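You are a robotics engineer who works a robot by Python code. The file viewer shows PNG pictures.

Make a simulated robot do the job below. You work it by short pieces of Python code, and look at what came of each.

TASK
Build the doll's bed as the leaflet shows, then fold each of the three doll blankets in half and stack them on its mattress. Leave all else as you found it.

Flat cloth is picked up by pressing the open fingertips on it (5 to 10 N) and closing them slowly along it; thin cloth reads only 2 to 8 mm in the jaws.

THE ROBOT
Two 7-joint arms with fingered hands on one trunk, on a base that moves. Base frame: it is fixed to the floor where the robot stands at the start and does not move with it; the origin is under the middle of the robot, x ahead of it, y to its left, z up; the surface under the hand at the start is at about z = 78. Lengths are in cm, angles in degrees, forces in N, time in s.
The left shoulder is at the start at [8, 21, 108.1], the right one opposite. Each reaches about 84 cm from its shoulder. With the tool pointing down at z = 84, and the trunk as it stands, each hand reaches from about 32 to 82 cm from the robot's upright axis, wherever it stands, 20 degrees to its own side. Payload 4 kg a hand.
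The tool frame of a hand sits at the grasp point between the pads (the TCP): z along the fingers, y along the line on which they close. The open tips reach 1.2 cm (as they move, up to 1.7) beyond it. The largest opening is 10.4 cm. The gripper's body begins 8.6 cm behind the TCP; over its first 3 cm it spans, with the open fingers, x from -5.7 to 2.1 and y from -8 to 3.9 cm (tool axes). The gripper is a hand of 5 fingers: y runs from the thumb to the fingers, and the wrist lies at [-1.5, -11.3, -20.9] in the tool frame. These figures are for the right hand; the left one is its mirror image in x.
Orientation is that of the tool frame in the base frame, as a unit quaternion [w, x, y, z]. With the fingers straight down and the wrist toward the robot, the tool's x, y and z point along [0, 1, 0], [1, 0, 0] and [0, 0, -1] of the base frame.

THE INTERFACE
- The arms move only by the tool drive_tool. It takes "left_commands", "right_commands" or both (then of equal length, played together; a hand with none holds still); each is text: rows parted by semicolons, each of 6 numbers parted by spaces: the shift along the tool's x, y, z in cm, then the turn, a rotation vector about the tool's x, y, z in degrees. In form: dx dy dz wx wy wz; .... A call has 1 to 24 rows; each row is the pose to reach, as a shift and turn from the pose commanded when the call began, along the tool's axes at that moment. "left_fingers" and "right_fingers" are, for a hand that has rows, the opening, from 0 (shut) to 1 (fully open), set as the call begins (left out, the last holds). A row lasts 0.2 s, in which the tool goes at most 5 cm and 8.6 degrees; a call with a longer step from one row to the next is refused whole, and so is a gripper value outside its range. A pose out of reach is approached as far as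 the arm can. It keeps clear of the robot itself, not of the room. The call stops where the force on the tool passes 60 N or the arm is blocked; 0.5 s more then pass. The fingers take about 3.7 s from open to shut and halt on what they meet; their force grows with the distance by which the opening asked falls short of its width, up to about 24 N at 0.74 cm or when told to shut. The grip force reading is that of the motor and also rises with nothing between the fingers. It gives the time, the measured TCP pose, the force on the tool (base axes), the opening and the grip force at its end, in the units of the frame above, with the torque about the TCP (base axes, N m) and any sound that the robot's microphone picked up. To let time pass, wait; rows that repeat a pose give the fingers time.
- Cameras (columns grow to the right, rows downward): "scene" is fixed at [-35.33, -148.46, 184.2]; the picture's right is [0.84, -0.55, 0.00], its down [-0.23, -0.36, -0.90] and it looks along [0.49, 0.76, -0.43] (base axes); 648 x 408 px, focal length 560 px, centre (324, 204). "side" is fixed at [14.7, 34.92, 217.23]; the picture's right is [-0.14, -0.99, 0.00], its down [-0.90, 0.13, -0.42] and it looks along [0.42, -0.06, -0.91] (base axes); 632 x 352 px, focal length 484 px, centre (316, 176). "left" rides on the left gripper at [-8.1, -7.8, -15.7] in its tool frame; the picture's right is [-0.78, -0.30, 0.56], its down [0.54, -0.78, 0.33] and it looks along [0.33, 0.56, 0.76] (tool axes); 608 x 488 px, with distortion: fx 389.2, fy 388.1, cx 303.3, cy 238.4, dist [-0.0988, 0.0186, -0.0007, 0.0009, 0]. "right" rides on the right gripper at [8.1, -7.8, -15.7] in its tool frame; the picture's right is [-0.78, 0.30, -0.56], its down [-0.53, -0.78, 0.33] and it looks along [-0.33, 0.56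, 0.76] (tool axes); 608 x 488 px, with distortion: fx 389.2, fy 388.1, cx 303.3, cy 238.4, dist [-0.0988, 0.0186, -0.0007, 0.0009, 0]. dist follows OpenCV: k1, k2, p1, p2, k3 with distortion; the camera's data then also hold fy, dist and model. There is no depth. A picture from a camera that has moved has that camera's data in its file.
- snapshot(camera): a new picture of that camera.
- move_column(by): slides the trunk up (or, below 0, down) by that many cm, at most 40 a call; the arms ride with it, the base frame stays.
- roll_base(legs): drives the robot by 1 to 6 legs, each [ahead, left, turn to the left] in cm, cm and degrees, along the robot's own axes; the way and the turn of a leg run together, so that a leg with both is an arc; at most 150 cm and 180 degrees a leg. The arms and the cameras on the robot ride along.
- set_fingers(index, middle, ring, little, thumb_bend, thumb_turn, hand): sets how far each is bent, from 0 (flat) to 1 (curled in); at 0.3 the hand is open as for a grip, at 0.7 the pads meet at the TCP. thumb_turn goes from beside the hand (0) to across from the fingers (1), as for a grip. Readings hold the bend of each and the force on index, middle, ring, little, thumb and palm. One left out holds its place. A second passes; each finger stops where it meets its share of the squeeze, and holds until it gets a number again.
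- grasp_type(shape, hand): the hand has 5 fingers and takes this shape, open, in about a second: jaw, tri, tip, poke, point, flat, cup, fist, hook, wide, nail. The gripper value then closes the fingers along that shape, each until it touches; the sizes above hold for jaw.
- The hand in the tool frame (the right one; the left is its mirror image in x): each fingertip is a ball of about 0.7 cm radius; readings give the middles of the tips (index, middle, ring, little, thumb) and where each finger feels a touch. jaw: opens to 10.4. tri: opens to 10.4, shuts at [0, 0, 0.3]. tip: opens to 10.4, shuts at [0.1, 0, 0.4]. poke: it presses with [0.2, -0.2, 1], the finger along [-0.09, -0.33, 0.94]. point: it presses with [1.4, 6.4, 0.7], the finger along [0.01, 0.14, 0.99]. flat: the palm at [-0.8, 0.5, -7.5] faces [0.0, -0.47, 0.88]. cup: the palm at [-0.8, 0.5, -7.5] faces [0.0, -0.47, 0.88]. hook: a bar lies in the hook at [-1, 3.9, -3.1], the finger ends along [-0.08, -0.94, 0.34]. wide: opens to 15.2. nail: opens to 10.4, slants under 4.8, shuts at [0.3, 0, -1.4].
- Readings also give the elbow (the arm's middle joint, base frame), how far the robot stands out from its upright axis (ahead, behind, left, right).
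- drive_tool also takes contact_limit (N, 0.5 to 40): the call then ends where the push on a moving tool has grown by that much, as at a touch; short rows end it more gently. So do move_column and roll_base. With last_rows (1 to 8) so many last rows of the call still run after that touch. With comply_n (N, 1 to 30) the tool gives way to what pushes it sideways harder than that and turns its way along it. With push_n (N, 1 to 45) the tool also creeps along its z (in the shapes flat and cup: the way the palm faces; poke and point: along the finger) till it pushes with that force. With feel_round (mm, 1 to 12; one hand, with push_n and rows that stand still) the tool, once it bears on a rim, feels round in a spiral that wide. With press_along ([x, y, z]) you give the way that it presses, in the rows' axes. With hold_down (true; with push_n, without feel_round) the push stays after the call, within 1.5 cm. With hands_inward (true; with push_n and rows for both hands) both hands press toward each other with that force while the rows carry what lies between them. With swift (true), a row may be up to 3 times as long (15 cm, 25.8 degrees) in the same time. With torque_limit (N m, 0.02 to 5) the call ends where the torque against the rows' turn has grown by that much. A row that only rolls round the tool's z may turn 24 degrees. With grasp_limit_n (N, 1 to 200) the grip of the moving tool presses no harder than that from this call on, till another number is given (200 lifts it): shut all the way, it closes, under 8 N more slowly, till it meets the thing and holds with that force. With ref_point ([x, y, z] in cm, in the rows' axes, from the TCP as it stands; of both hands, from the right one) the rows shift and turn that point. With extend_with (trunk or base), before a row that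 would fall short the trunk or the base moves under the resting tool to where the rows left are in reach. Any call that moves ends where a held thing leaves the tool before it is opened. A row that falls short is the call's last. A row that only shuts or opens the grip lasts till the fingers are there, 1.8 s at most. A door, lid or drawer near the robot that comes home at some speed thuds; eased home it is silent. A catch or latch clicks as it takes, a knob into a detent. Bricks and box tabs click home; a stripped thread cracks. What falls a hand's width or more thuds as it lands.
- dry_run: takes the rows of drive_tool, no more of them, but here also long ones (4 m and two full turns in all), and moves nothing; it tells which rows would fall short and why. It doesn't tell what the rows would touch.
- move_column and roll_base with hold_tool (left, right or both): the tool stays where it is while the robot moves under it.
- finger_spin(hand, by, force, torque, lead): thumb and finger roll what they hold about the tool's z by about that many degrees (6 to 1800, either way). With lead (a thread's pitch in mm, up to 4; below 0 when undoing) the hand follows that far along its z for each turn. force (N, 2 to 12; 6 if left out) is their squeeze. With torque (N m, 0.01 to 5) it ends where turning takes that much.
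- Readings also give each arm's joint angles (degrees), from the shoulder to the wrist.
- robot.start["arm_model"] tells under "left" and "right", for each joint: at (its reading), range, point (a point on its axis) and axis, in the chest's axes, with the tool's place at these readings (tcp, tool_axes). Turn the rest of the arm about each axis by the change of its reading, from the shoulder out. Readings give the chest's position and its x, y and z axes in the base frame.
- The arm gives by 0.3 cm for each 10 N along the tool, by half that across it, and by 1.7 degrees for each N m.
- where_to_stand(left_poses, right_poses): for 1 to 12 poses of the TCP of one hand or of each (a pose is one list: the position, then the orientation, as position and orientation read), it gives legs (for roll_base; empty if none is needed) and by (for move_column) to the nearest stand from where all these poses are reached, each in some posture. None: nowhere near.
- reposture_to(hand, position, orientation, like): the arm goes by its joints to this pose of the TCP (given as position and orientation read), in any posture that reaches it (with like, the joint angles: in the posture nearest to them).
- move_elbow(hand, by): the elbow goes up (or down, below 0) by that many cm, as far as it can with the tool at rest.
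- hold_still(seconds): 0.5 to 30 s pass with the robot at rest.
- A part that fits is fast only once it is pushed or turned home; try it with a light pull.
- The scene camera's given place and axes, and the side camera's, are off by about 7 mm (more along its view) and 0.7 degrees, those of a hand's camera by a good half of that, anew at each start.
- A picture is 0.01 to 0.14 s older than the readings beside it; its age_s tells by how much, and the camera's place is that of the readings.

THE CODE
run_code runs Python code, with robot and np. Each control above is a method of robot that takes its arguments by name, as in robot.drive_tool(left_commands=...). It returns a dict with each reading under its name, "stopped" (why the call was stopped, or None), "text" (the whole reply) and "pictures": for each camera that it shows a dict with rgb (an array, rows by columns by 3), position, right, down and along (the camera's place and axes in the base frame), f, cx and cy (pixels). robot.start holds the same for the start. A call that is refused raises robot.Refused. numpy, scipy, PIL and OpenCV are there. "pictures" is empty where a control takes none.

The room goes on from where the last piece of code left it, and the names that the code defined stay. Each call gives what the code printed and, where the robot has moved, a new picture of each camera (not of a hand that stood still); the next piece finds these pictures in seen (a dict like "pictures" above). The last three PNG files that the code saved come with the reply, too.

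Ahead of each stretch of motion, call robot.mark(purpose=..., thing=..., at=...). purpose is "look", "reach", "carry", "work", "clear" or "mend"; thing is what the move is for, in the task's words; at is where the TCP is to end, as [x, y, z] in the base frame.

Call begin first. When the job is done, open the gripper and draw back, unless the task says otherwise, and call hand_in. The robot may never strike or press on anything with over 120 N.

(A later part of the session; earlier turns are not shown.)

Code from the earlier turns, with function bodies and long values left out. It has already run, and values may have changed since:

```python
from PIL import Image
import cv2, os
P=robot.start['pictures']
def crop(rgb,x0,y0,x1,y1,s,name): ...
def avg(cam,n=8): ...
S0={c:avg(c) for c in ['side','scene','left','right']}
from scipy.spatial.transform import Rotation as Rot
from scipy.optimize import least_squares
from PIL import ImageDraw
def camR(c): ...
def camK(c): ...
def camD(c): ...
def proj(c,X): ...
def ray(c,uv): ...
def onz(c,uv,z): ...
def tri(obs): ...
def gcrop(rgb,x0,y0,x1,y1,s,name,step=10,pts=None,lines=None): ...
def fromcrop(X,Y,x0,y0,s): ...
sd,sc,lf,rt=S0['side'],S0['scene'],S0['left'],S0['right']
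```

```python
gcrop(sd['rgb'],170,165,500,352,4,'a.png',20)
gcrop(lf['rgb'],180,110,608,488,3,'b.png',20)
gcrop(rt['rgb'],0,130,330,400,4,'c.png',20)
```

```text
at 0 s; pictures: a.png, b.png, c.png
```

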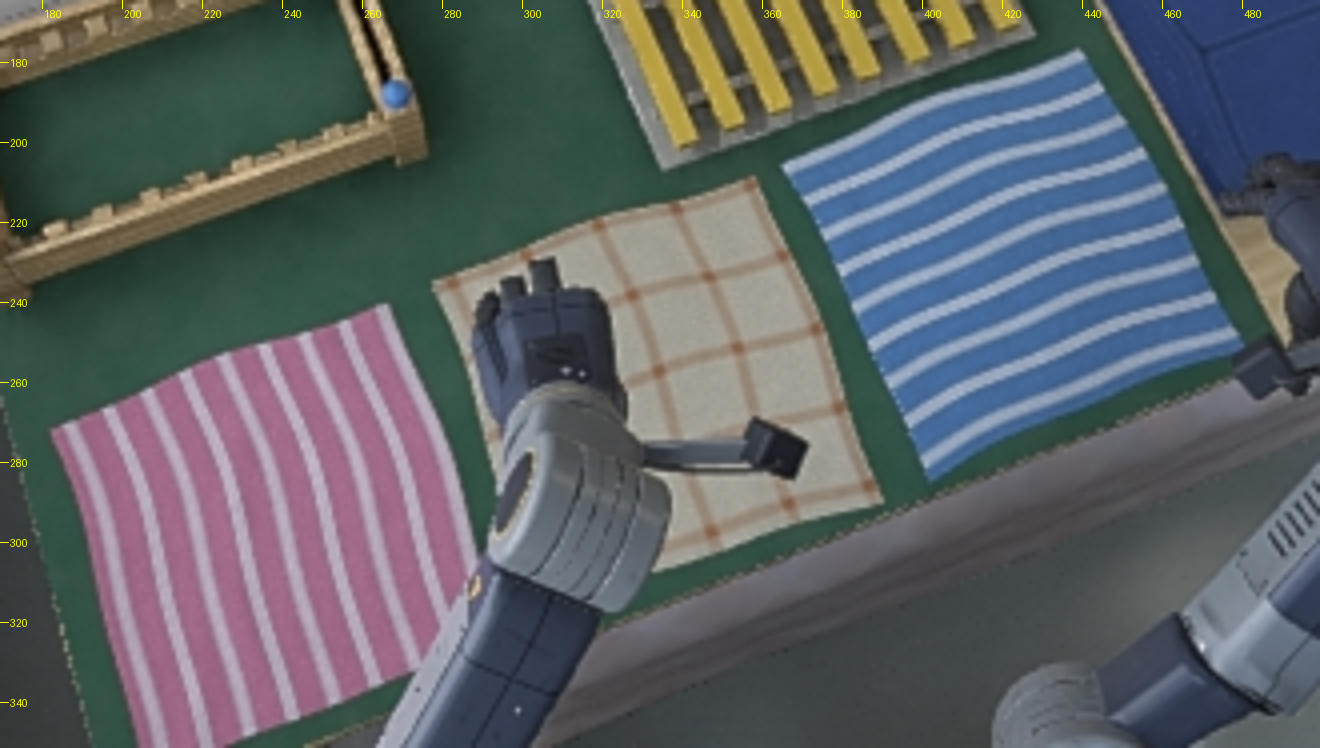

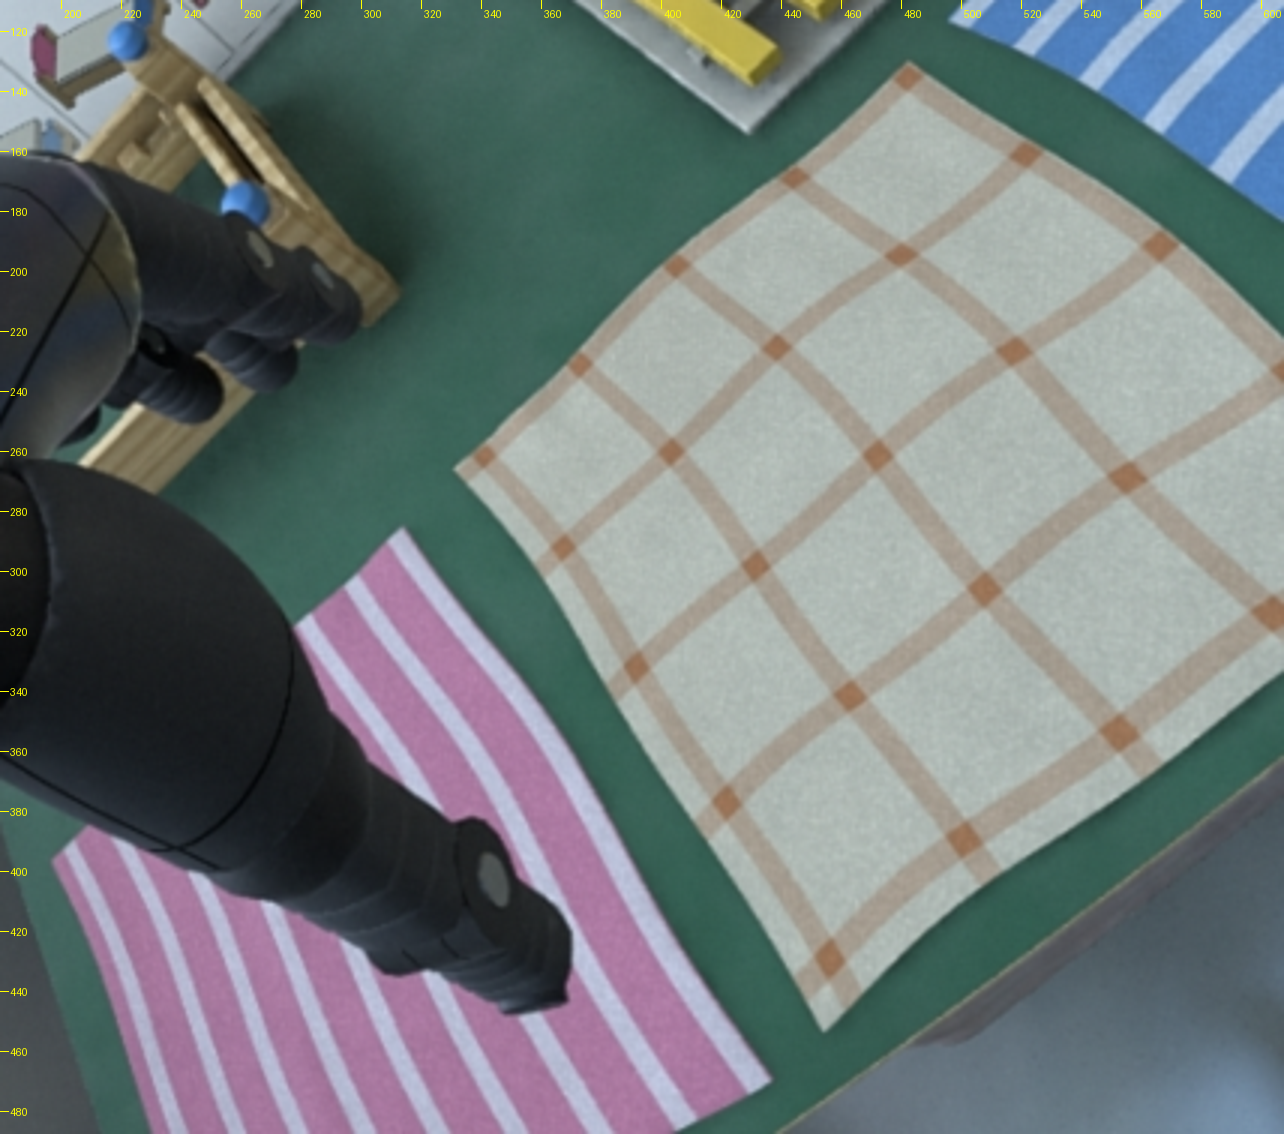

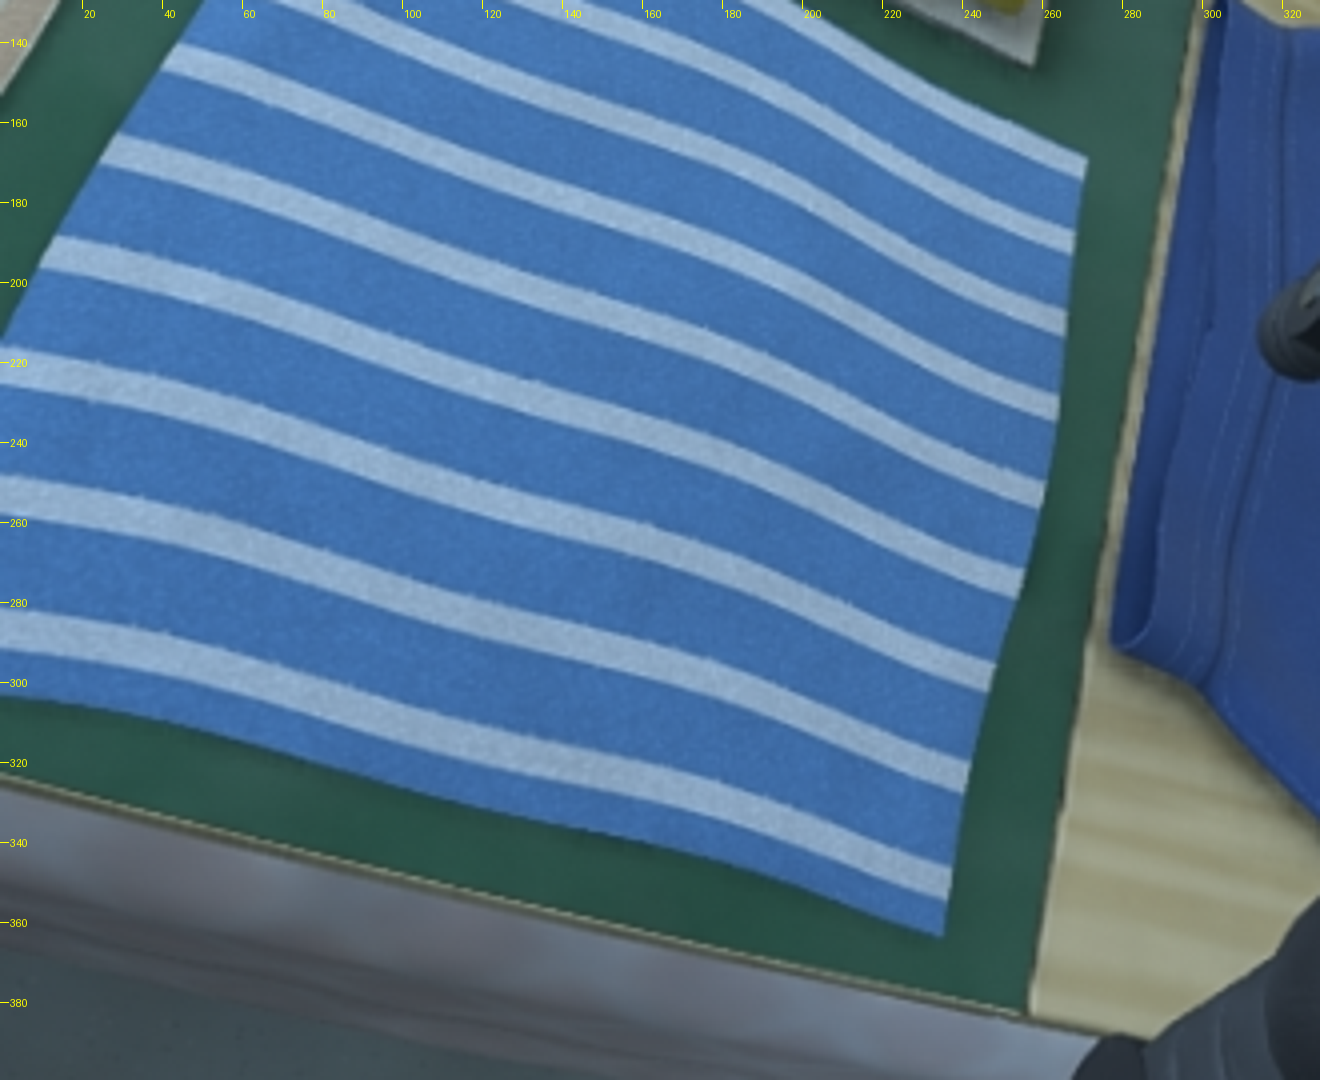

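```python
fc=fromcrop
A_=lambda X,Y:fc(X,Y,130,130,8); B_=lambda X,Y:fc(X,Y,290,70,8); S4=lambda X,Y:fc(X,Y,170,165,4)
LC=lambda X,Y:fc(X,Y,300,0,4); L6=lambda X,Y:fc(X,Y,170,90,6); L3=lambda X,Y:fc(X,Y,180,110,3)
R4=lambda X,Y:fc(X,Y,0,0,4); R5=lambda X,Y:fc(X,Y,0,130,4); C5=lambda X,Y:fc(X,Y,190,160,5); C6=lambda X,Y:fc(X,Y,270,110,6)
VIEWS={'sd':('side',sd),'sc':('scene',sc),'l0':('left',lf),'r0':('right',rt)}
OBS={
'trayNL':{'sd':B_(368,1102),'l0':LC(517,612),'r0':R4(20,82),'sc':C5(561,363)},
'trayNR':{'sd':B_(1112,828),'r0':R4(1033,583),'sc':C5(865,508)},
'blueFL':{'sd':B_(603,1092),'l0':LC(785,467),'r0':R4(297,311),'sc':C5(610,420)},
'plaidFR':{'sd':B_(548,1112),'l0':LC(732,521),'r0':R4(210,272),'sc':C5(588,409)},
'blueFR':{'sd':S4(1080,48),'r0':R4(1088,678),'sc':C5(876,543)},
'blueNR':{'r0':R5(943,937),'sc':C5(622,696)},
'blueNL':{'sd':S4(932,483),'sc':C5(355,549)},
'plaidNR':{'sd':S4(883,503),'sc':C5(320,529)},
'plaidFL':{'sd':S4(432,283),'l0':L3(454,467),'sc':C5(380,299)},
'pinkFR':{'sd':S4(387,303),'l0':L3(403,527),'sc':C5(346,287)},
'pinkFL':{'sd':S4(51,431),'l0':L3(52,861)},
'matNR':{'r0':R5(1029,1013),'sc':C5(636,724)},
'p1':{'sd':S4(677,209),'l0':L3(794,178)},
'p2':{'sd':S4(707,276),'l0':L3(901,254)},
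'p3':{'sd':S4(738,348),'l0':L3(1014,351)},
'p4':{'sd':S4(790,504),'l0':L3(1270,613)},
'p5':{'sd':S4(712,532),'l0':L3(1120,733)},
'p6':{'sd':S4(659,371),'l0':L3(877,455)},
'p7':{'sd':S4(782,256),'l0':L3(1026,154),'r0':R4(76,438)},
'p8':{'sd':S4(748,186),'l0':L3(907,77),'r0':R4(179,276)},
'knobBF':{'sd':A_(976,101),'l0':L6(315,201),'sc':C5(621,104)},
'knobBN':{'sd':A_(1113,467),'l0':L6(550,527)},
'knobPN':{'sd':A_(238,735),'sc':C5(250,24)},
'leafTL':{'sd':fc(70,317,115,35,6),'l0':fc(66,581,10,0,4),'sc':C6(188,73)},
'leafTR':{'sd':fc(918,68,115,35,6),'sc':C6(596,193)},
'leafBR':{'sd':fc(1051,582,115,35,6),'l0':fc(1168,344,10,0,4)},
}
ZP={k:(78.3,0.4) for k in ['blueFL','plaidFR','blueFR','blueNR','blueNL','plaidNR','plaidFL','pinkFR','pinkFL','p1','p2','p3','p4','p5','p6','p7','p8']}
CAL={k:np.zeros(6) for k in ['side','scene','left','right']}
def corr(c,e):
    R0=camR(c); R1=R0@Rot.from_rotvec(np.radians(e[3:])).as_matrix()
    d=dict(c); d['position']=c['position']+R0@e[:3]; d['right'],d['down'],d['along']=R1.T; return d
def cc(name,c): return corr(c,CAL[name])
KNOWN={}
def bundle(verbose=True):
    names=list(CAL); pts=list(OBS)
    X0=[tri([(cc(*VIEWS[v]),uv) for v,uv in OBS[p].items()])[0] if len(OBS[p])>1 else KNOWN[p][0] for p in pts]
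    x0=np.r_[np.concatenate([CAL[n] for n in names]),np.ravel(X0)]
    def res(x):
        E={n:x[6*i:6*i+6] for i,n in enumerate(names)}; X=x[24:].reshape(-1,3); r=[]
        for n in names:
            s=(0.5,0.45) if n in('side','scene') else (0.28,0.25)
            r+=list(E[n][:3]/s[0])+list(E[n][3:]/s[1])
        for v,(n,c) in VIEWS.items():
            idx=[i for i,p in enumerate(pts) if v in OBS[p]]
            if not idx: continue
            uv=proj(corr(c,E[n]),X[idx]); r+=list(((uv-np.array([OBS[pts[i]][v] for i in idx]))/0.4).ravel())
        for i,p in enumerate(pts):
            if p in ZP: r.append((X[i,2]-ZP[p][0])/ZP[p][1])
            if p in KNOWN: r+=list((X[i]-KNOWN[p][0])/KNOWN[p][1])
        return np.array(r)
    s=least_squares(res,x0,loss='soft_l1',f_scale=2)
    for i,n in enumerate(names): CAL[n]=s.x[6*i:6*i+6]
    X=dict(zip(pts,s.x[24:].reshape(-1,3)))
    if verbose:
        print(CAL)
        for p in pts: print(p,X[p],{v:round(float(np.linalg.norm(proj(cc(*VIEWS[v]),X[p])[0]-uv)),1) for v,uv in OBS[p].items()})
    return X
PT=bundle()
def ortho(c,z,xr,yr,s,name,step=5,pts=None):
    W=int((yr[1]-yr[0])*s);H=int((xr[1]-xr[0])*s)
    yy,xx=np.meshgrid(yr[1]-(np.arange(W)+.5)/s,xr[1]-(np.arange(H)+.5)/s)
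    Y=(np.c_[xx.ravel(),yy.ravel(),np.full(xx.size,z)]-c['position'])@camR(c)
    a=Y[:,0]/Y[:,2];b=Y[:,1]/Y[:,2];k=camD(c);r2=a*a+b*b;g=1+k[0]*r2+k[1]*r2*r2
    u=(a*g+2*k[2]*a*b+k[3]*(r2+2*a*a))*c['f']+c['cx'];v=(b*g+k[2]*(r2+2*b*b)+2*k[3]*a*b)*c.get('fy',c['f'])+c['cy']
    u[Y[:,2]<0]=-99
    im=cv2.remap(c['rgb'],u.reshape(H,W).astype(np.float32),v.reshape(H,W).astype(np.float32),cv2.INTER_CUBIC)
    im=Image.fromarray(im);d=ImageDraw.Draw(im)
    if step:
      for x in np.arange(np.ceil(xr[0]/step)*step,xr[1],step):
        d.text((2,(xr[1]-x)*s-5),'%g'%x,fill=(255,255,0))
        for y in np.arange(np.ceil(yr[0]/step)*step,yr[1],step):
            X,Y_=(yr[1]-y)*s,(xr[1]-x)*s; d.line([(X-3,Y_),(X+3,Y_)],fill=(255,255,0));d.line([(X,Y_-3),(X,Y_+3)],fill=(255,255,0))
      for y in np.arange(np.ceil(yr[0]/step)*step,yr[1],step): d.text(((yr[1]-y)*s-5,2),'%g'%y,fill=(255,255,0))
    if pts is not None:
        for p in pts:
            X,Y_=(yr[1]-p[1])*s,(xr[1]-p[0])*s; d.ellipse([X-3,Y_-3,X+3,Y_+3],outline=(255,0,0))
    im.save(name); return im
ortho(cc('side',sd),78.2,(25,115),(-30,85),11,'a.png')
```

```text
{'side': array([ 0.01,  0.04, -0.08,  0.04,  0.14,  0.02]), 'scene': array([ 0.08, -0.33,  0.16,  0.02,  0.71, -0.15]), 'left': array([-0.  ,  0.01, -0.21, -0.06, -0.15, -0.2 ]), 'right': array([-0.  , -0.04,  0.08, -0.1 , -0.05,  0.23])}
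trayNL [67.48 20.78 78.76] {'sd': 0.2, 'l0': 0.2, 'r0': 0.3, 'sc': 0.6}
trayNR [ 74.6  -10.28  78.81] {'sd': 0.0, 'r0': 0.0, 'sc': 0.1}
blueFL [66.74 11.7  78.23] {'sd': 0.1, 'l0': 0.2, 'r0': 0.3, 'sc': 0.4}
plaidFR [66.09 13.95 78.33] {'sd': 0.3, 'l0': 0.2, 'r0': 0.2, 'sc': 0.2}
blueFR [ 73.14 -13.65  78.17] {'sd': 0.1, 'r0': 0.1, 'sc': 0.3}
blueNR [ 47.42 -19.71  78.15] {'r0': 0.1, 'sc': 0.2}
blueNL [41.15  5.61 78.3 ] {'sd': 0.1, 'sc': 0.2}
plaidNR [40.28  9.39 78.3 ] {'sd': 0.2, 'sc': 0.2}
plaidFL [61.33 39.44 78.37] {'sd': 0.4, 'l0': 0.1, 'sc': 0.2}
pinkFR [60.13 42.91 78.32] {'sd': 0.1, 'l0': 0.1, 'sc': 0.2}
pinkFL [54.1  68.02 78.42] {'sd': 0.1, 'l0': 0.1}
matNR [ 46.6  -22.88  78.19] {'r0': 0.1, 'sc': 0.2}
p1 [64.36 20.38 78.33] {'sd': 0.3, 'l0': 0.1}
p2 [58.77 18.8  78.14] {'sd': 0.4, 'l0': 0.1}
p3 [52.92 17.65 78.25] {'sd': 0.2, 'l0': 0.1}
p4 [41.19 16.14 78.23] {'sd': 0.6, 'l0': 0.1}
p5 [39.97 21.86 78.33] {'sd': 0.1, 'l0': 0.0}
p6 [52.08 23.68 78.29] {'sd': 0.0, 'l0': 0.0}
p7 [59.45 12.97 78.29] {'sd': 0.3, 'l0': 0.1, 'r0': 0.1}
p8 [65.46 14.43 78.27] {'sd': 0.4, 'l0': 0.2, 'r0': 0.1}
knobBF [88.23 43.6  88.6 ] {'sd': 0.2, 'l0': 0.0, 'sc': 0.4}
knobBN [72.48 40.   88.57] {'sd': 0.1, 'l0': 0.1}
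knobPN [65.32 70.58 91.96] {'sd': 0.1, 'sc': 0.1}
leafTL [101.55  75.77 104.75] {'sd': 0.4, 'l0': 0.1, 'sc': 0.4}
leafTR [110.9   34.9  104.57] {'sd': 0.4, 'sc': 0.6}
leafBR [96.17 31.48 78.58] {'sd': 0.2, 'l0': 0.1}
at 0 s; pictures: a.png
```

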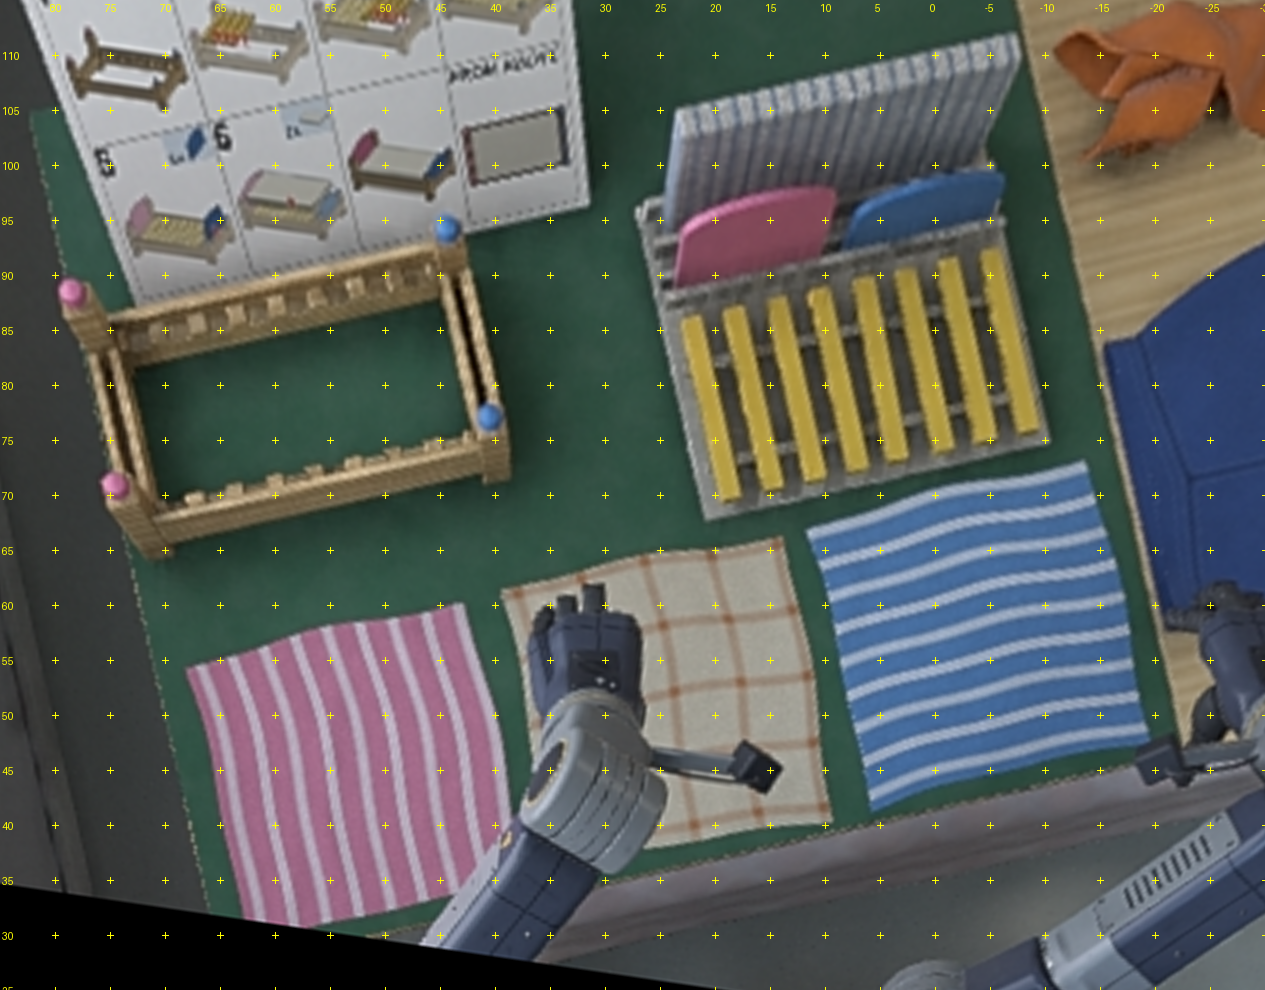

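```python
import time
gcrop(sc['rgb'],60,200,400,408,4,'a.png',20)
gcrop(rt['rgb'],0,300,608,488,2,'b.png',20)
gcrop(sd['rgb'],300,200,632,352,4,'c.png',20)
TH=np.radians(12.95)
U=np.array([np.cos(TH),np.sin(TH),0]);V=np.array([-np.sin(TH),np.cos(TH),0]);K=np.array([0,0,1.])
TM=np.array([U,V,K]).T
def T2B(p): return np.array(p,float)@TM.T
def B2T(p): return np.array(p,float)@TM
for k,v in PT.items(): print(k,B2T(v))
```

```text
trayNL [70.42  5.13 78.76]
trayNR [ 70.4  -26.74  78.81]
blueFL [67.66 -3.55 78.23]
plaidFR [67.53 -1.21 78.33]
blueFR [ 68.22 -29.7   78.17]
blueNR [ 41.79 -29.84  78.15]
blueNL [41.36 -3.75 78.3 ]
plaidNR [41.36  0.12 78.3 ]
plaidFL [68.61 24.69 78.37]
pinkFR [68.22 28.34 78.32]
pinkFL [67.96 54.17 78.42]
matNR [ 40.28 -32.74  78.19]
p1 [67.29  5.44 78.33]
p2 [61.49  5.16 78.14]
p3 [55.53  5.34 78.25]
p4 [43.76  6.5  78.23]
p5 [43.85 12.35 78.33]
p6 [56.06 11.41 78.29]
p7 [60.85 -0.68 78.29]
p8 [67.03 -0.61 78.27]
knobBF [95.76 22.72 88.6 ]
knobBN [79.6  22.74 88.57]
knobPN [79.48 54.15 91.96]
leafTL [115.95  51.09 104.75]
leafTR [115.9    9.16 104.57]
leafBR [100.78   9.13  78.58]
at 0 s; pictures: a.png, b.png, c.png
```

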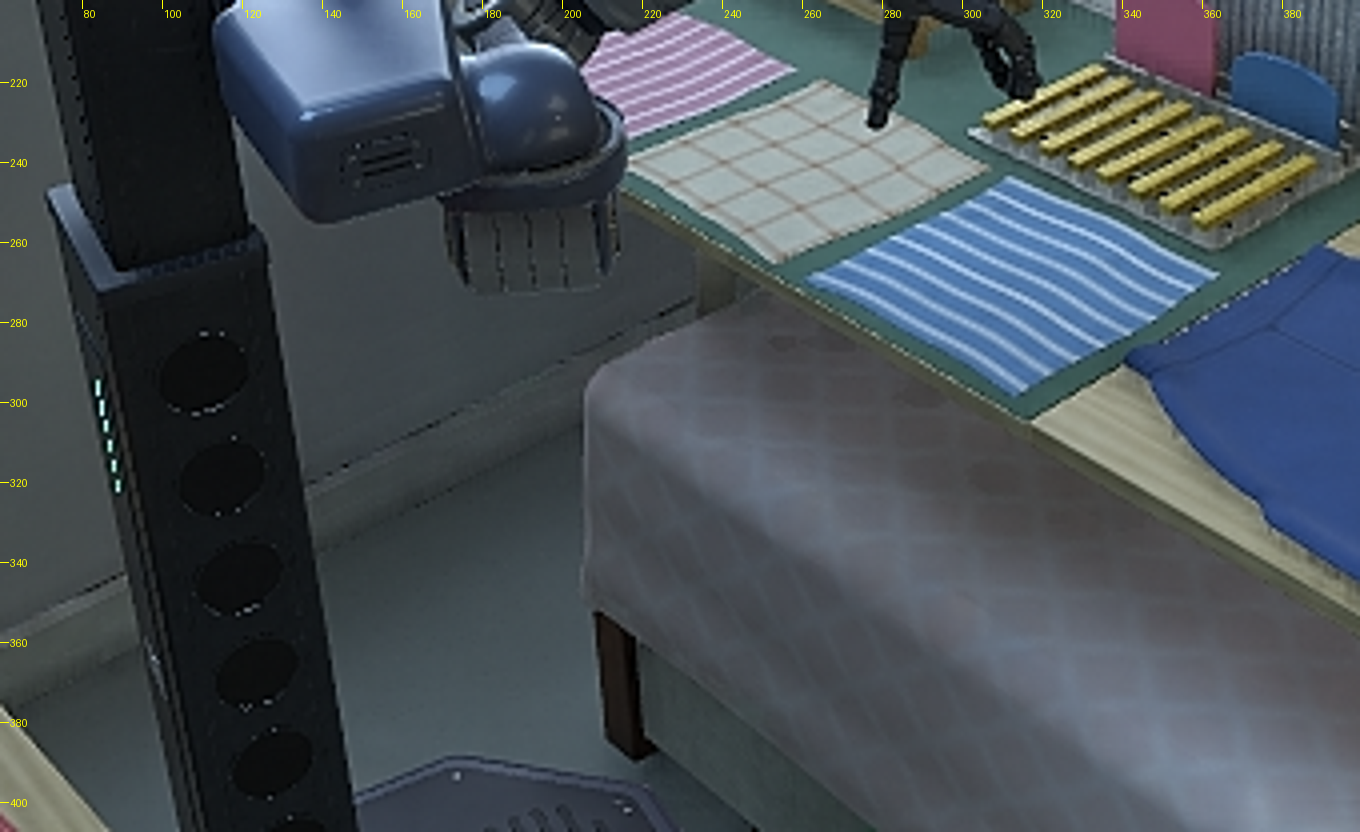

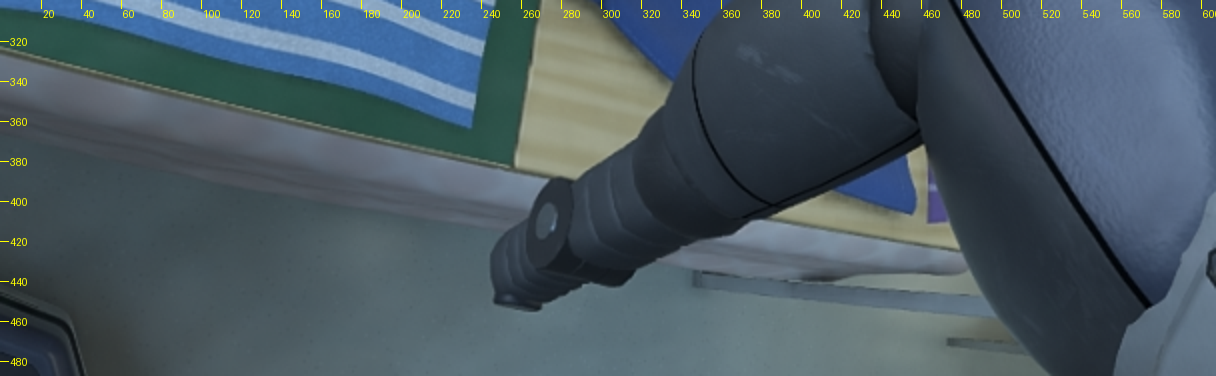

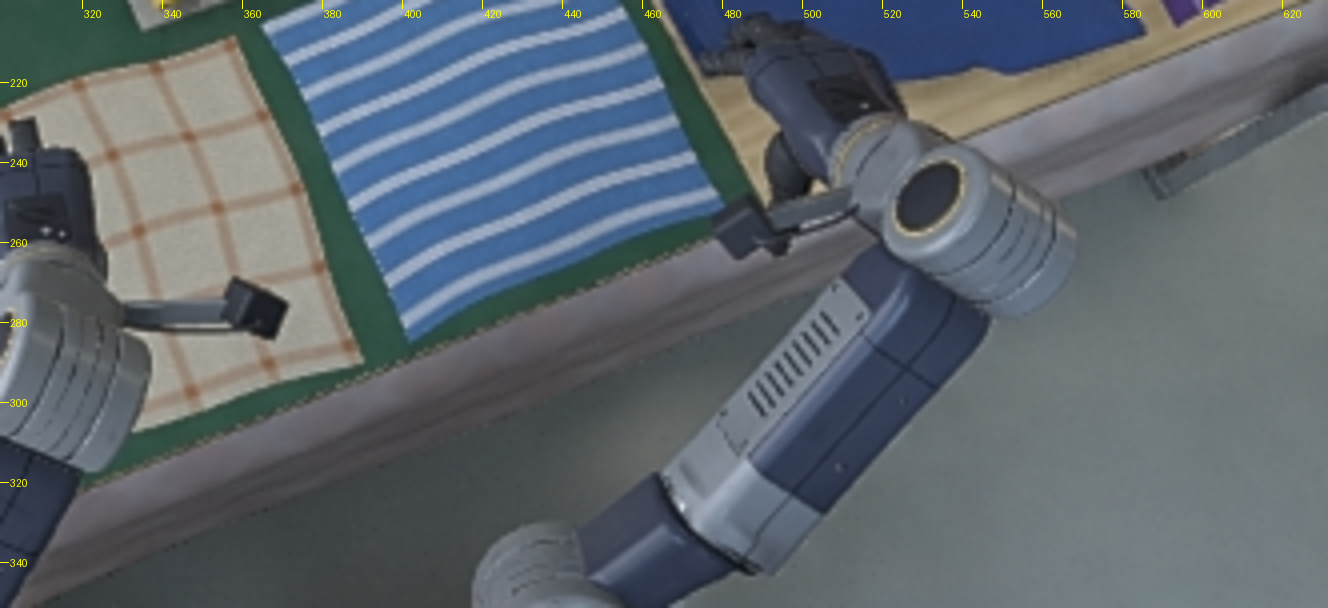

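```python
c_sd,c_sc,c_l0,c_r0=[cc(*VIEWS[k]) for k in ['sd','sc','l0','r0']]
for z in [20,30,45,55]:
    print(z,'right',B2T(onz(c_r0,[fc(400,222,0,300,2),fc(100,156,0,300,2)],z)),'side',B2T(onz(c_sd,[fc(500,433,300,200,4),fc(800,303,300,200,4)],z)))
print('leg foot',B2T(onz(c_sc,[fc(637,760,60,200,4),fc(605,742,60,200,4)],0)))
for z in [10,15,20,25,30]:
    print(z,'base',onz(c_sc,[fc(455,757,60,200,4),fc(645,785,60,200,4),fc(365,793,60,200,4)],z).round(1).tolist(),onz(c_r0,[fc(72,318,0,300,2),fc(0,288,0,300,2),fc(88,374,0,300,2)],z).round(1).tolist())
for z in [15,20,25]: print('bed bottom',z,B2T(onz(c_sc,[fc(597,612,60,200,4),fc(875,830,60,200,4)],z)))
# arm model
AM=robot.start['arm_model']
def fk_chest(h,q):
    m=AM[h]; R=np.eye(3); t=np.zeros(3); J=[]
    for i in range(7):
        a=np.array(m['axis'][i]);a=a/np.linalg.norm(a);p=np.array(m['point'][i])
        J.append((R@p+t,R@a))
        Ri=Rot.from_rotvec(a*np.radians(q[i]-m['at'][i])).as_matrix()
        t=R@(p-Ri@p)+t; R=R@Ri
    return R@np.array(m['tcp'])+t, R@np.array(m['tool_axes']).T, J
for h in ['left','right']:
    print(AM[h]['range'])
    for q in ([0,0,0,0,0,0,0],[0,90,0,0,0,0,0]):
        p,R,J=fk_chest(h,q); print(h,q,p,[j[0].round(1).tolist() for j in J],[j[1].round(2).tolist() for j in J])
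```

```text
20 right [[ 38.22 -47.68  20.  ]
 [ 39.18 -13.38  20.  ]] side [[ 38.09 -22.49  20.  ]
 [ 38.61 -57.17  20.  ]]
30 right [[ 37.93 -44.12  30.  ]
 [ 38.79 -13.29  30.  ]] side [[ 37.28 -19.79  30.  ]
 [ 37.77 -52.71  30.  ]]
45 right [[ 37.49 -38.76  45.  ]
 [ 38.2  -13.16  45.  ]] side [[ 36.06 -15.75  45.  ]
 [ 36.52 -46.03  45.  ]]
55 right [[ 37.19 -35.19  55.  ]
 [ 37.81 -13.08  55.  ]] side [[ 35.25 -13.05  55.  ]
 [ 35.68 -41.57  55.  ]]
leg foot [[41.54 30.01  0.  ]
 [40.74 34.93  0.  ]]
10 base [[13.9, 39.5, 10.0], [29.2, 24.6, 10.0], [4.2, 39.6, 10.0]] [[25.5, -10.7, 10.0], [25.6, -2.6, 10.0], [21.1, -15.1, 10.0]]
15 base [[12.5, 34.1, 15.0], [27.4, 19.6, 15.0], [3.1, 34.2, 15.0]] [[26.0, -10.4, 15.0], [26.2, -2.7, 15.0], [21.8, -14.6, 15.0]]
20 base [[11.1, 28.7, 20.0], [25.5, 14.7, 20.0], [2.0, 28.8, 20.0]] [[26.6, -10.1, 20.0], [26.7, -2.8, 20.0], [22.6, -14.1, 20.0]]
25 base [[9.7, 23.3, 25.0], [23.7, 9.7, 25.0], [0.8, 23.5, 25.0]] [[27.1, -9.8, 25.0], [27.2, -2.9, 25.0], [23.3, -13.6, 25.0]]
30 base [[8.3, 18.0, 30.0], [21.9, 4.8, 30.0], [-0.3, 18.1, 30.0]] [[27.7, -9.5, 30.0], [27.8, -3.0, 30.0], [24.1, -13.1, 30.0]]
bed bottom 15 [[43.62 38.4  15.  ]
 [43.28 -8.52 15.  ]]
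bed bottom 20 [[ 40.34  33.23  20.  ]
 [ 40.01 -12.3   20.  ]]
bed bottom 25 [[ 37.06  28.07  25.  ]
 [ 36.74 -16.08  25.  ]]
[[-107.0, 107.0], [-66.0, 124.0], [-147.0, 147.0], [2.0, 147.0], [-164.0, 164.0], [-115.0, 115.0], [-172.0, 172.0]]
left [0, 0, 0, 0, 0, 0, 0] [  4.41  19.47 -83.48] [[7.8, 20.8, 7.1], [7.8, 20.8, 0.1], [7.8, 20.8, -8.9], [5.8, 20.9, -29.9], [7.9, 20.9, -39.5], [7.9, 20.9, -59.9], [7.9, 20.9, -66.9]] [[-0.0, -0.0, 1.0], [-0.0, -1.0, -0.0], [-0.0, -0.0, 1.0], [-0.0, -1.0, -0.0], [-0.0, -0.0, 1.0], [-0.0, -1.0, -0.0], [-0.0, -0.0, 1.0]]
left [0, 90, 0, 0, 0, 0, 0] [91.32 19.33 -3.31] [[7.8, 20.8, 7.1], [7.8, 20.8, 0.1], [16.8, 20.8, 0.1], [37.8, 20.8, -1.9], [47.4, 20.8, 0.1], [67.8, 20.8, 0.2], [74.8, 20.8, 0.2]] [[-0.0, -0.0, 1.0], [-0.0, -1.0, -0.0], [-1.0, 0.0, -0.0], [-0.0, -1.0, -0.0], [-1.0, 0.0, -0.0], [-0.0, -1.0, -0.0], [-1.0, 0.0, -0.0]]
[[-107.0, 107.0], [-66.0, 124.0], [-147.0, 147.0], [2.0, 147.0], [-164.0, 164.0], [-115.0, 115.0], [-172.0, 172.0]]
right [0, 0, 0, 0, 0, 0, 0] [  4.43 -19.55 -83.56] [[7.8, -21.2, 7.0], [7.8, -21.2, -0.0], [7.8, -21.2, -9.0], [5.8, -21.1, -30.0], [7.9, -21.1, -39.6], [7.9, -21.1, -60.0], [7.9, -21.1, -67.0]] [[0.0, 0.0, -1.0], [0.0, -1.0, -0.0], [0.0, 0.0, -1.0], [-0.0, -1.0, -0.0], [0.0, 0.0, -1.0], [-0.0, -1.0, -0.0], [0.0, 0.0, -1.0]]
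right [0, 90, 0, 0, 0, 0, 0] [ 91.33 -19.68  -3.36] [[7.8, -21.2, 7.0], [7.8, -21.2, -0.0], [16.8, -21.2, 0.0], [37.8, -21.2, -1.9], [47.4, -21.2, 0.1], [67.8, -21.2, 0.1], [74.8, -21.2, 0.1]] [[0.0, 0.0, -1.0], [0.0, -1.0, -0.0], [1.0, -0.0, 0.0], [-0.0, -1.0, -0.0], [1.0, -0.0, 0.0], [-0.0, -1.0, -0.0], [1.0, -0.0, 0.0]]
at 0 s; pictures: none, as the robot has not moved
```

```python
def onplane(c,uv,n,d0):
    d=ray(c,uv); t=(d0-c['position']@n)/(d@n); return c['position']+d*t[:,None]
gcrop(lf['rgb'],205,125,290,190,14,'a.png',5)
gcrop(sd['rgb'],215,135,280,210,14,'b.png',5)
gcrop(sd['rgb'],138,160,215,245,14,'c.png',5)
for nm,a,b in [('inner board far end',A_(985,203),L6(420,332)),('outer board far end',A_(1025,178),L6(467,283)),('small tooth',A_(940,187),L6(387,352)),('tooth',A_(865,215),L6(327,428)),('rail top far end',A_(950,140),L6(340,297))]:
    X,e=tri([(c_sd,a),(c_l0,b)]);print(nm,B2T(X),e)
# slat 1 and 4 corners
for nm,o in [('s1 NL top',[(c_sd,B_(392,1052)),(c_l0,LC(522,537)),(c_r0,R4(86,37))]),('s1 NR top',[(c_sd,B_(437,1040)),(c_l0,LC(557,502)),(c_r0,R4(147,68))]),
 ('s1 NR bot',[(c_l0,LC(563,520)),(c_r0,R4(150,96))]),('s1 NL bot',[(c_l0,LC(527,555)),(c_r0,R4(90,66))]),
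 ('s1 FL top',[(c_sd,B_(238,692)),(c_l0,LC(233,334))]),('s1 FR top',[(c_sd,B_(280,678)),(c_l0,LC(264,302))]),
 ('s4 NL top',[(c_l0,LC(797,268)),(c_r0,R4(505,252))]),('s4 NR top',[(c_l0,LC(833,228)),(c_r0,R4(556,279))]),
 ('s5 FL top',[(c_l0,LC(535,27)),(c_r0,R4(792,10))]),
 ('s8 NL top',[(c_sd,B_(1037,820)),(c_r0,R4(977,492))]),('s8 FL top',[(c_sd,B_(863,477)),(c_r0,R4(1066,183))]),('s8 FR top',[(c_sd,B_(901,467)),(c_r0,R4(1106,204))])]:
    X,e=tri(o);print(nm,B2T(X),e)
```

```text
inner board far end [93.59 23.5  84.83] [0.04, 0.04]
outer board far end [94.37 21.71 84.23] [0.0, 0.0]
small tooth [95.37 24.85 83.96] [0.05, 0.05]
tooth [95.52 27.81 83.59] [0.18, 0.18]
rail top far end [95.89 24.21 86.07] [0.22, 0.22]
s1 NL top [71.18  3.74 80.63] [0.17, 0.2, 0.04]
s1 NR top [71.01  2.11 80.79] [0.03, 0.05, 0.02]
s1 NR bot [71.2   2.1  79.62] [0.04, 0.04]
s1 NL bot [71.17  3.68 79.67] [0.03, 0.03]
s1 FL top [87.79  3.64 80.57] [0.03, 0.03]
s1 FR top [87.76  1.92 80.6 ] [0.03, 0.03]
s4 NL top [70.83 -7.93 80.88] [0.01, 0.01]
s4 NR top [70.82 -9.49 80.95] [0.06, 0.06]
s5 FL top [ 87.76 -12.2   80.62] [0.14, 0.14]
s8 NL top [ 71.13 -23.43  80.7 ] [0.04, 0.04]
s8 FL top [ 87.63 -23.67  80.76] [0.03, 0.03]
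s8 FR top [ 87.35 -25.25  81.09] [0.03, 0.03]
at 0 s; pictures: a.png, b.png, c.png
```

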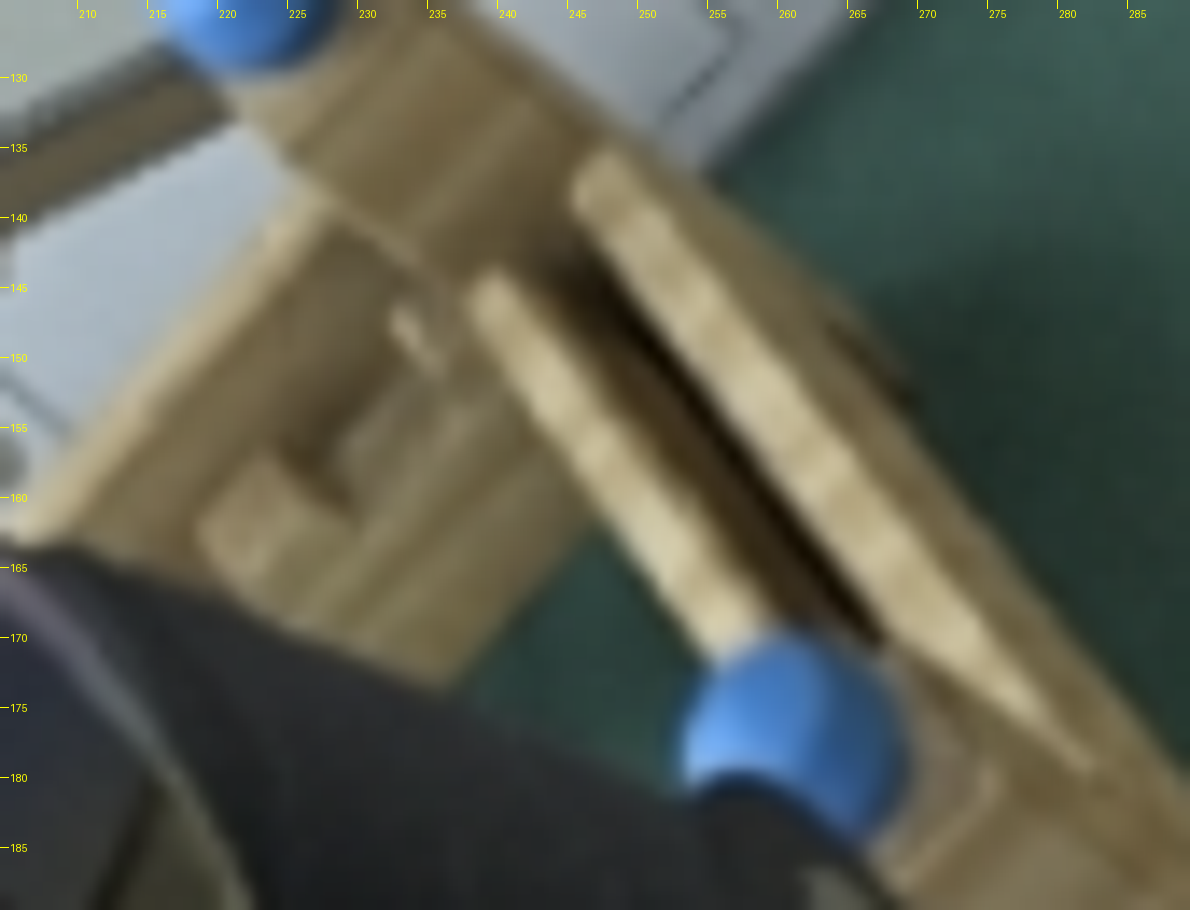

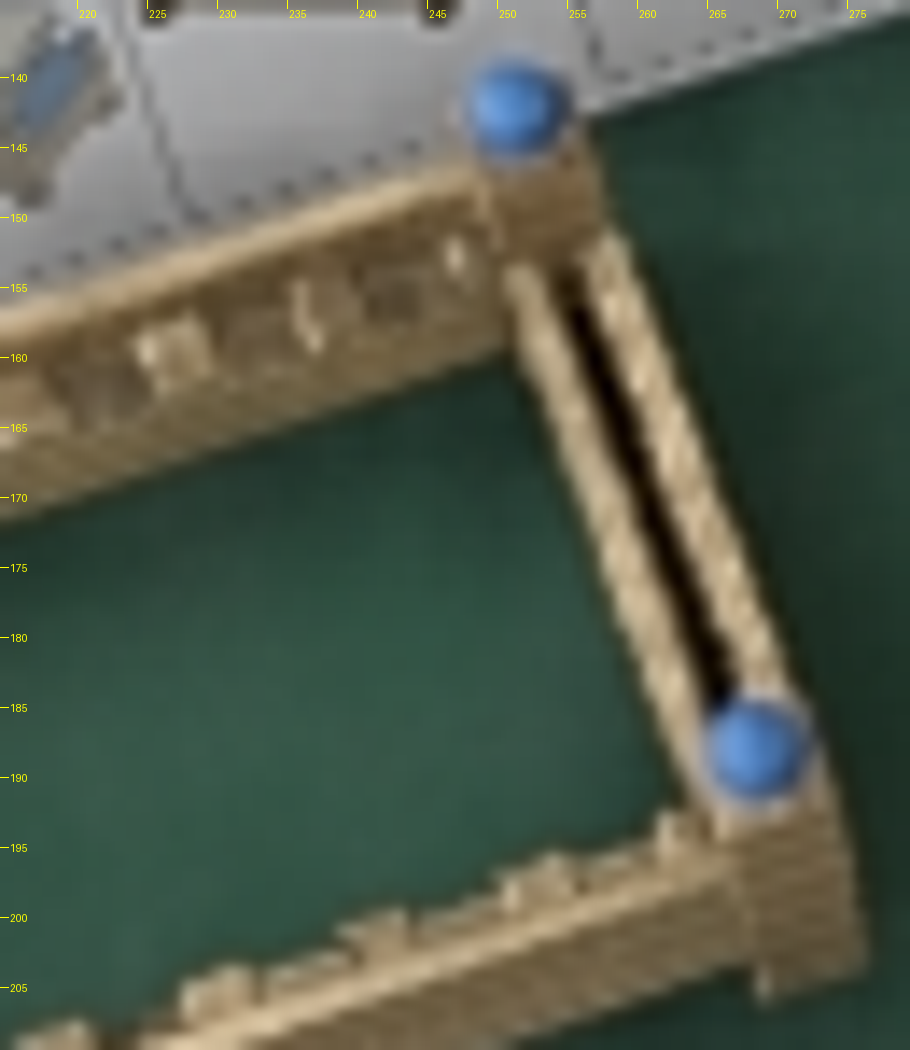

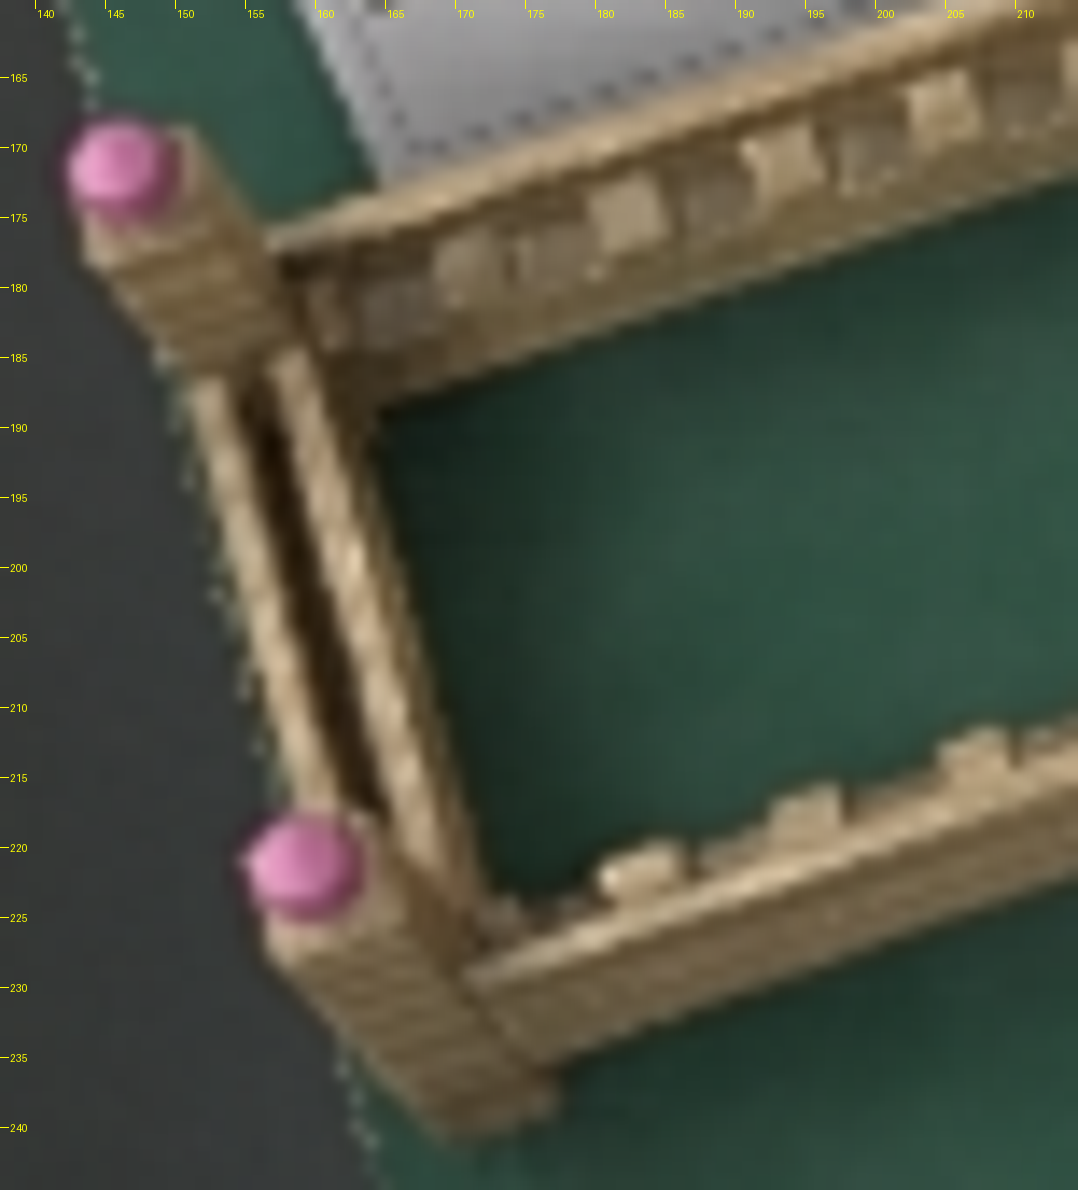

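```python
print('wall foot',B2T(onz(c_sc,[fc(318,555,60,200,4),fc(585,425,60,200,4),fc(5,718,60,200,4)],0)))
for v_ in [85,95,105]:
    print('sill',v_,B2T(onplane(c_sc,[(45,193),(355,105)],V,v_)))
for z in [70,75]: print('desk',B2T(onz(c_sc,[(0,308),(86,406)],z)))
print('left side pic',B2T(onz(c_sd,[(100,215),(125,340),(75,100)],0)))
def ori(yaw,tilt=0,pitch=0):
    """yaw: direction of tool y from +u (deg); tilt: about tool y ; pitch: about tool x"""
    R0=np.array([V,U,-K]).T
    return Rot.from_rotvec(K*np.radians(yaw)).as_matrix()@R0@Rot.from_rotvec([np.radians(pitch),0,0]).as_matrix()@Rot.from_rotvec([0,np.radians(tilt),0]).as_matrix()
print(B2T(ori(90,-20).T))
def quat(R):
    q=Rot.from_matrix(R).as_quat(); return [float(q[3]),float(q[0]),float(q[1]),float(q[2])]
def qR(q): return Rot.from_quat([q[1],q[2],q[3],q[0]]).as_matrix()
def ik(h,p,R,chest,head,q0,w=0.02):
    Rc=Rot.from_rotvec(K*np.radians(head)).as_matrix(); pc=Rc.T@(p-chest); Rt=Rc.T@R
    rg=np.array(AM[h]['range'])
    def f(q):
        a,b,_=fk_chest(h,q); return np.r_[a-pc,np.degrees(Rot.from_matrix(b.T@Rt).as_rotvec())*.3,(q-q0)*w*.1]
    s=least_squares(f,np.clip(q0,rg[:,0]+3.1,rg[:,1]-3.1),bounds=(rg[:,0]+3,rg[:,1]-3))
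    return s.x,np.linalg.norm(s.fun[:6])
q=np.array(robot.start['right_joint angles'])
for vr,pts in [(24,[(60,25,98),(79.4,2.8,80.4),(87.7,51,83.8),(79.4,-9,80.4),(87.7,40,83.8)]),(9,[(79.4,-12.8,80.4),(87.7,37,83.8),(79.4,-24.4,80.4),(87.7,26,83.8)])]:
    for p in pts:
        q,e=ik('right',T2B(p),ori(90,-20),T2B([8.8,vr,108.1]),57.95,q); print(vr,p,q.round(0),round(e,2))
```

```text
wall foot [[35.36 88.4  -0.  ]
 [75.62 87.11  0.  ]
 [-4.86 87.95 -0.  ]]
sill 85 [[  5.26  85.    91.81]
 [196.29  85.    91.05]]
sill 95 [[  8.54  95.    87.63]
 [208.19  95.    86.83]]
sill 105 [[ 11.82 105.    83.45]
 [220.09 105.    82.62]]
desk [[-28.08  51.46  70.  ]
 [-28.37 -12.39  70.  ]]
desk [[-29.8   43.25  75.  ]
 [-30.08 -17.82  75.  ]]
left side pic [[135.    96.92   0.  ]
 [ 74.21  97.64   0.  ]
 [205.32  97.09   0.  ]]
[[-0.94  0.   -0.34]
 [ 0.    1.    0.  ]
 [ 0.34 -0.   -0.94]]
24 (60, 25, 98) [ -18.  112.   77.  119.  -80. -112. -148.] 0.0
24 (79.4, 2.8, 80.4) [  44.   86.  101.   58.  -58. -101. -153.] 0.0
24 (87.7, 51, 83.8) [ 10.  87.  98.  19. -61. -60. -92.] 0.0
24 (79.4, -9, 80.4) [  68.   85.   99.   30.  -60. -101. -149.] 0.0
24 (87.7, 40, 83.8) [  10.   90.  102.   41.  -58.  -72. -112.] 0.0
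9 (79.4, -12.8, 80.4) [  45.   86.  101.   57.  -59. -101. -154.] 0.0
9 (87.7, 37, 83.8) [ 11.  87.  98.  15. -63. -59. -89.] 0.0
9 (79.4, -24.4, 80.4) [  69.   85.  100.   28.  -60. -101. -149.] 0.0
9 (87.7, 26, 83.8) [   9.   90.  102.   40.  -58.  -70. -111.] 0.0
at 0 s; pictures: none, as the robot has not moved
```

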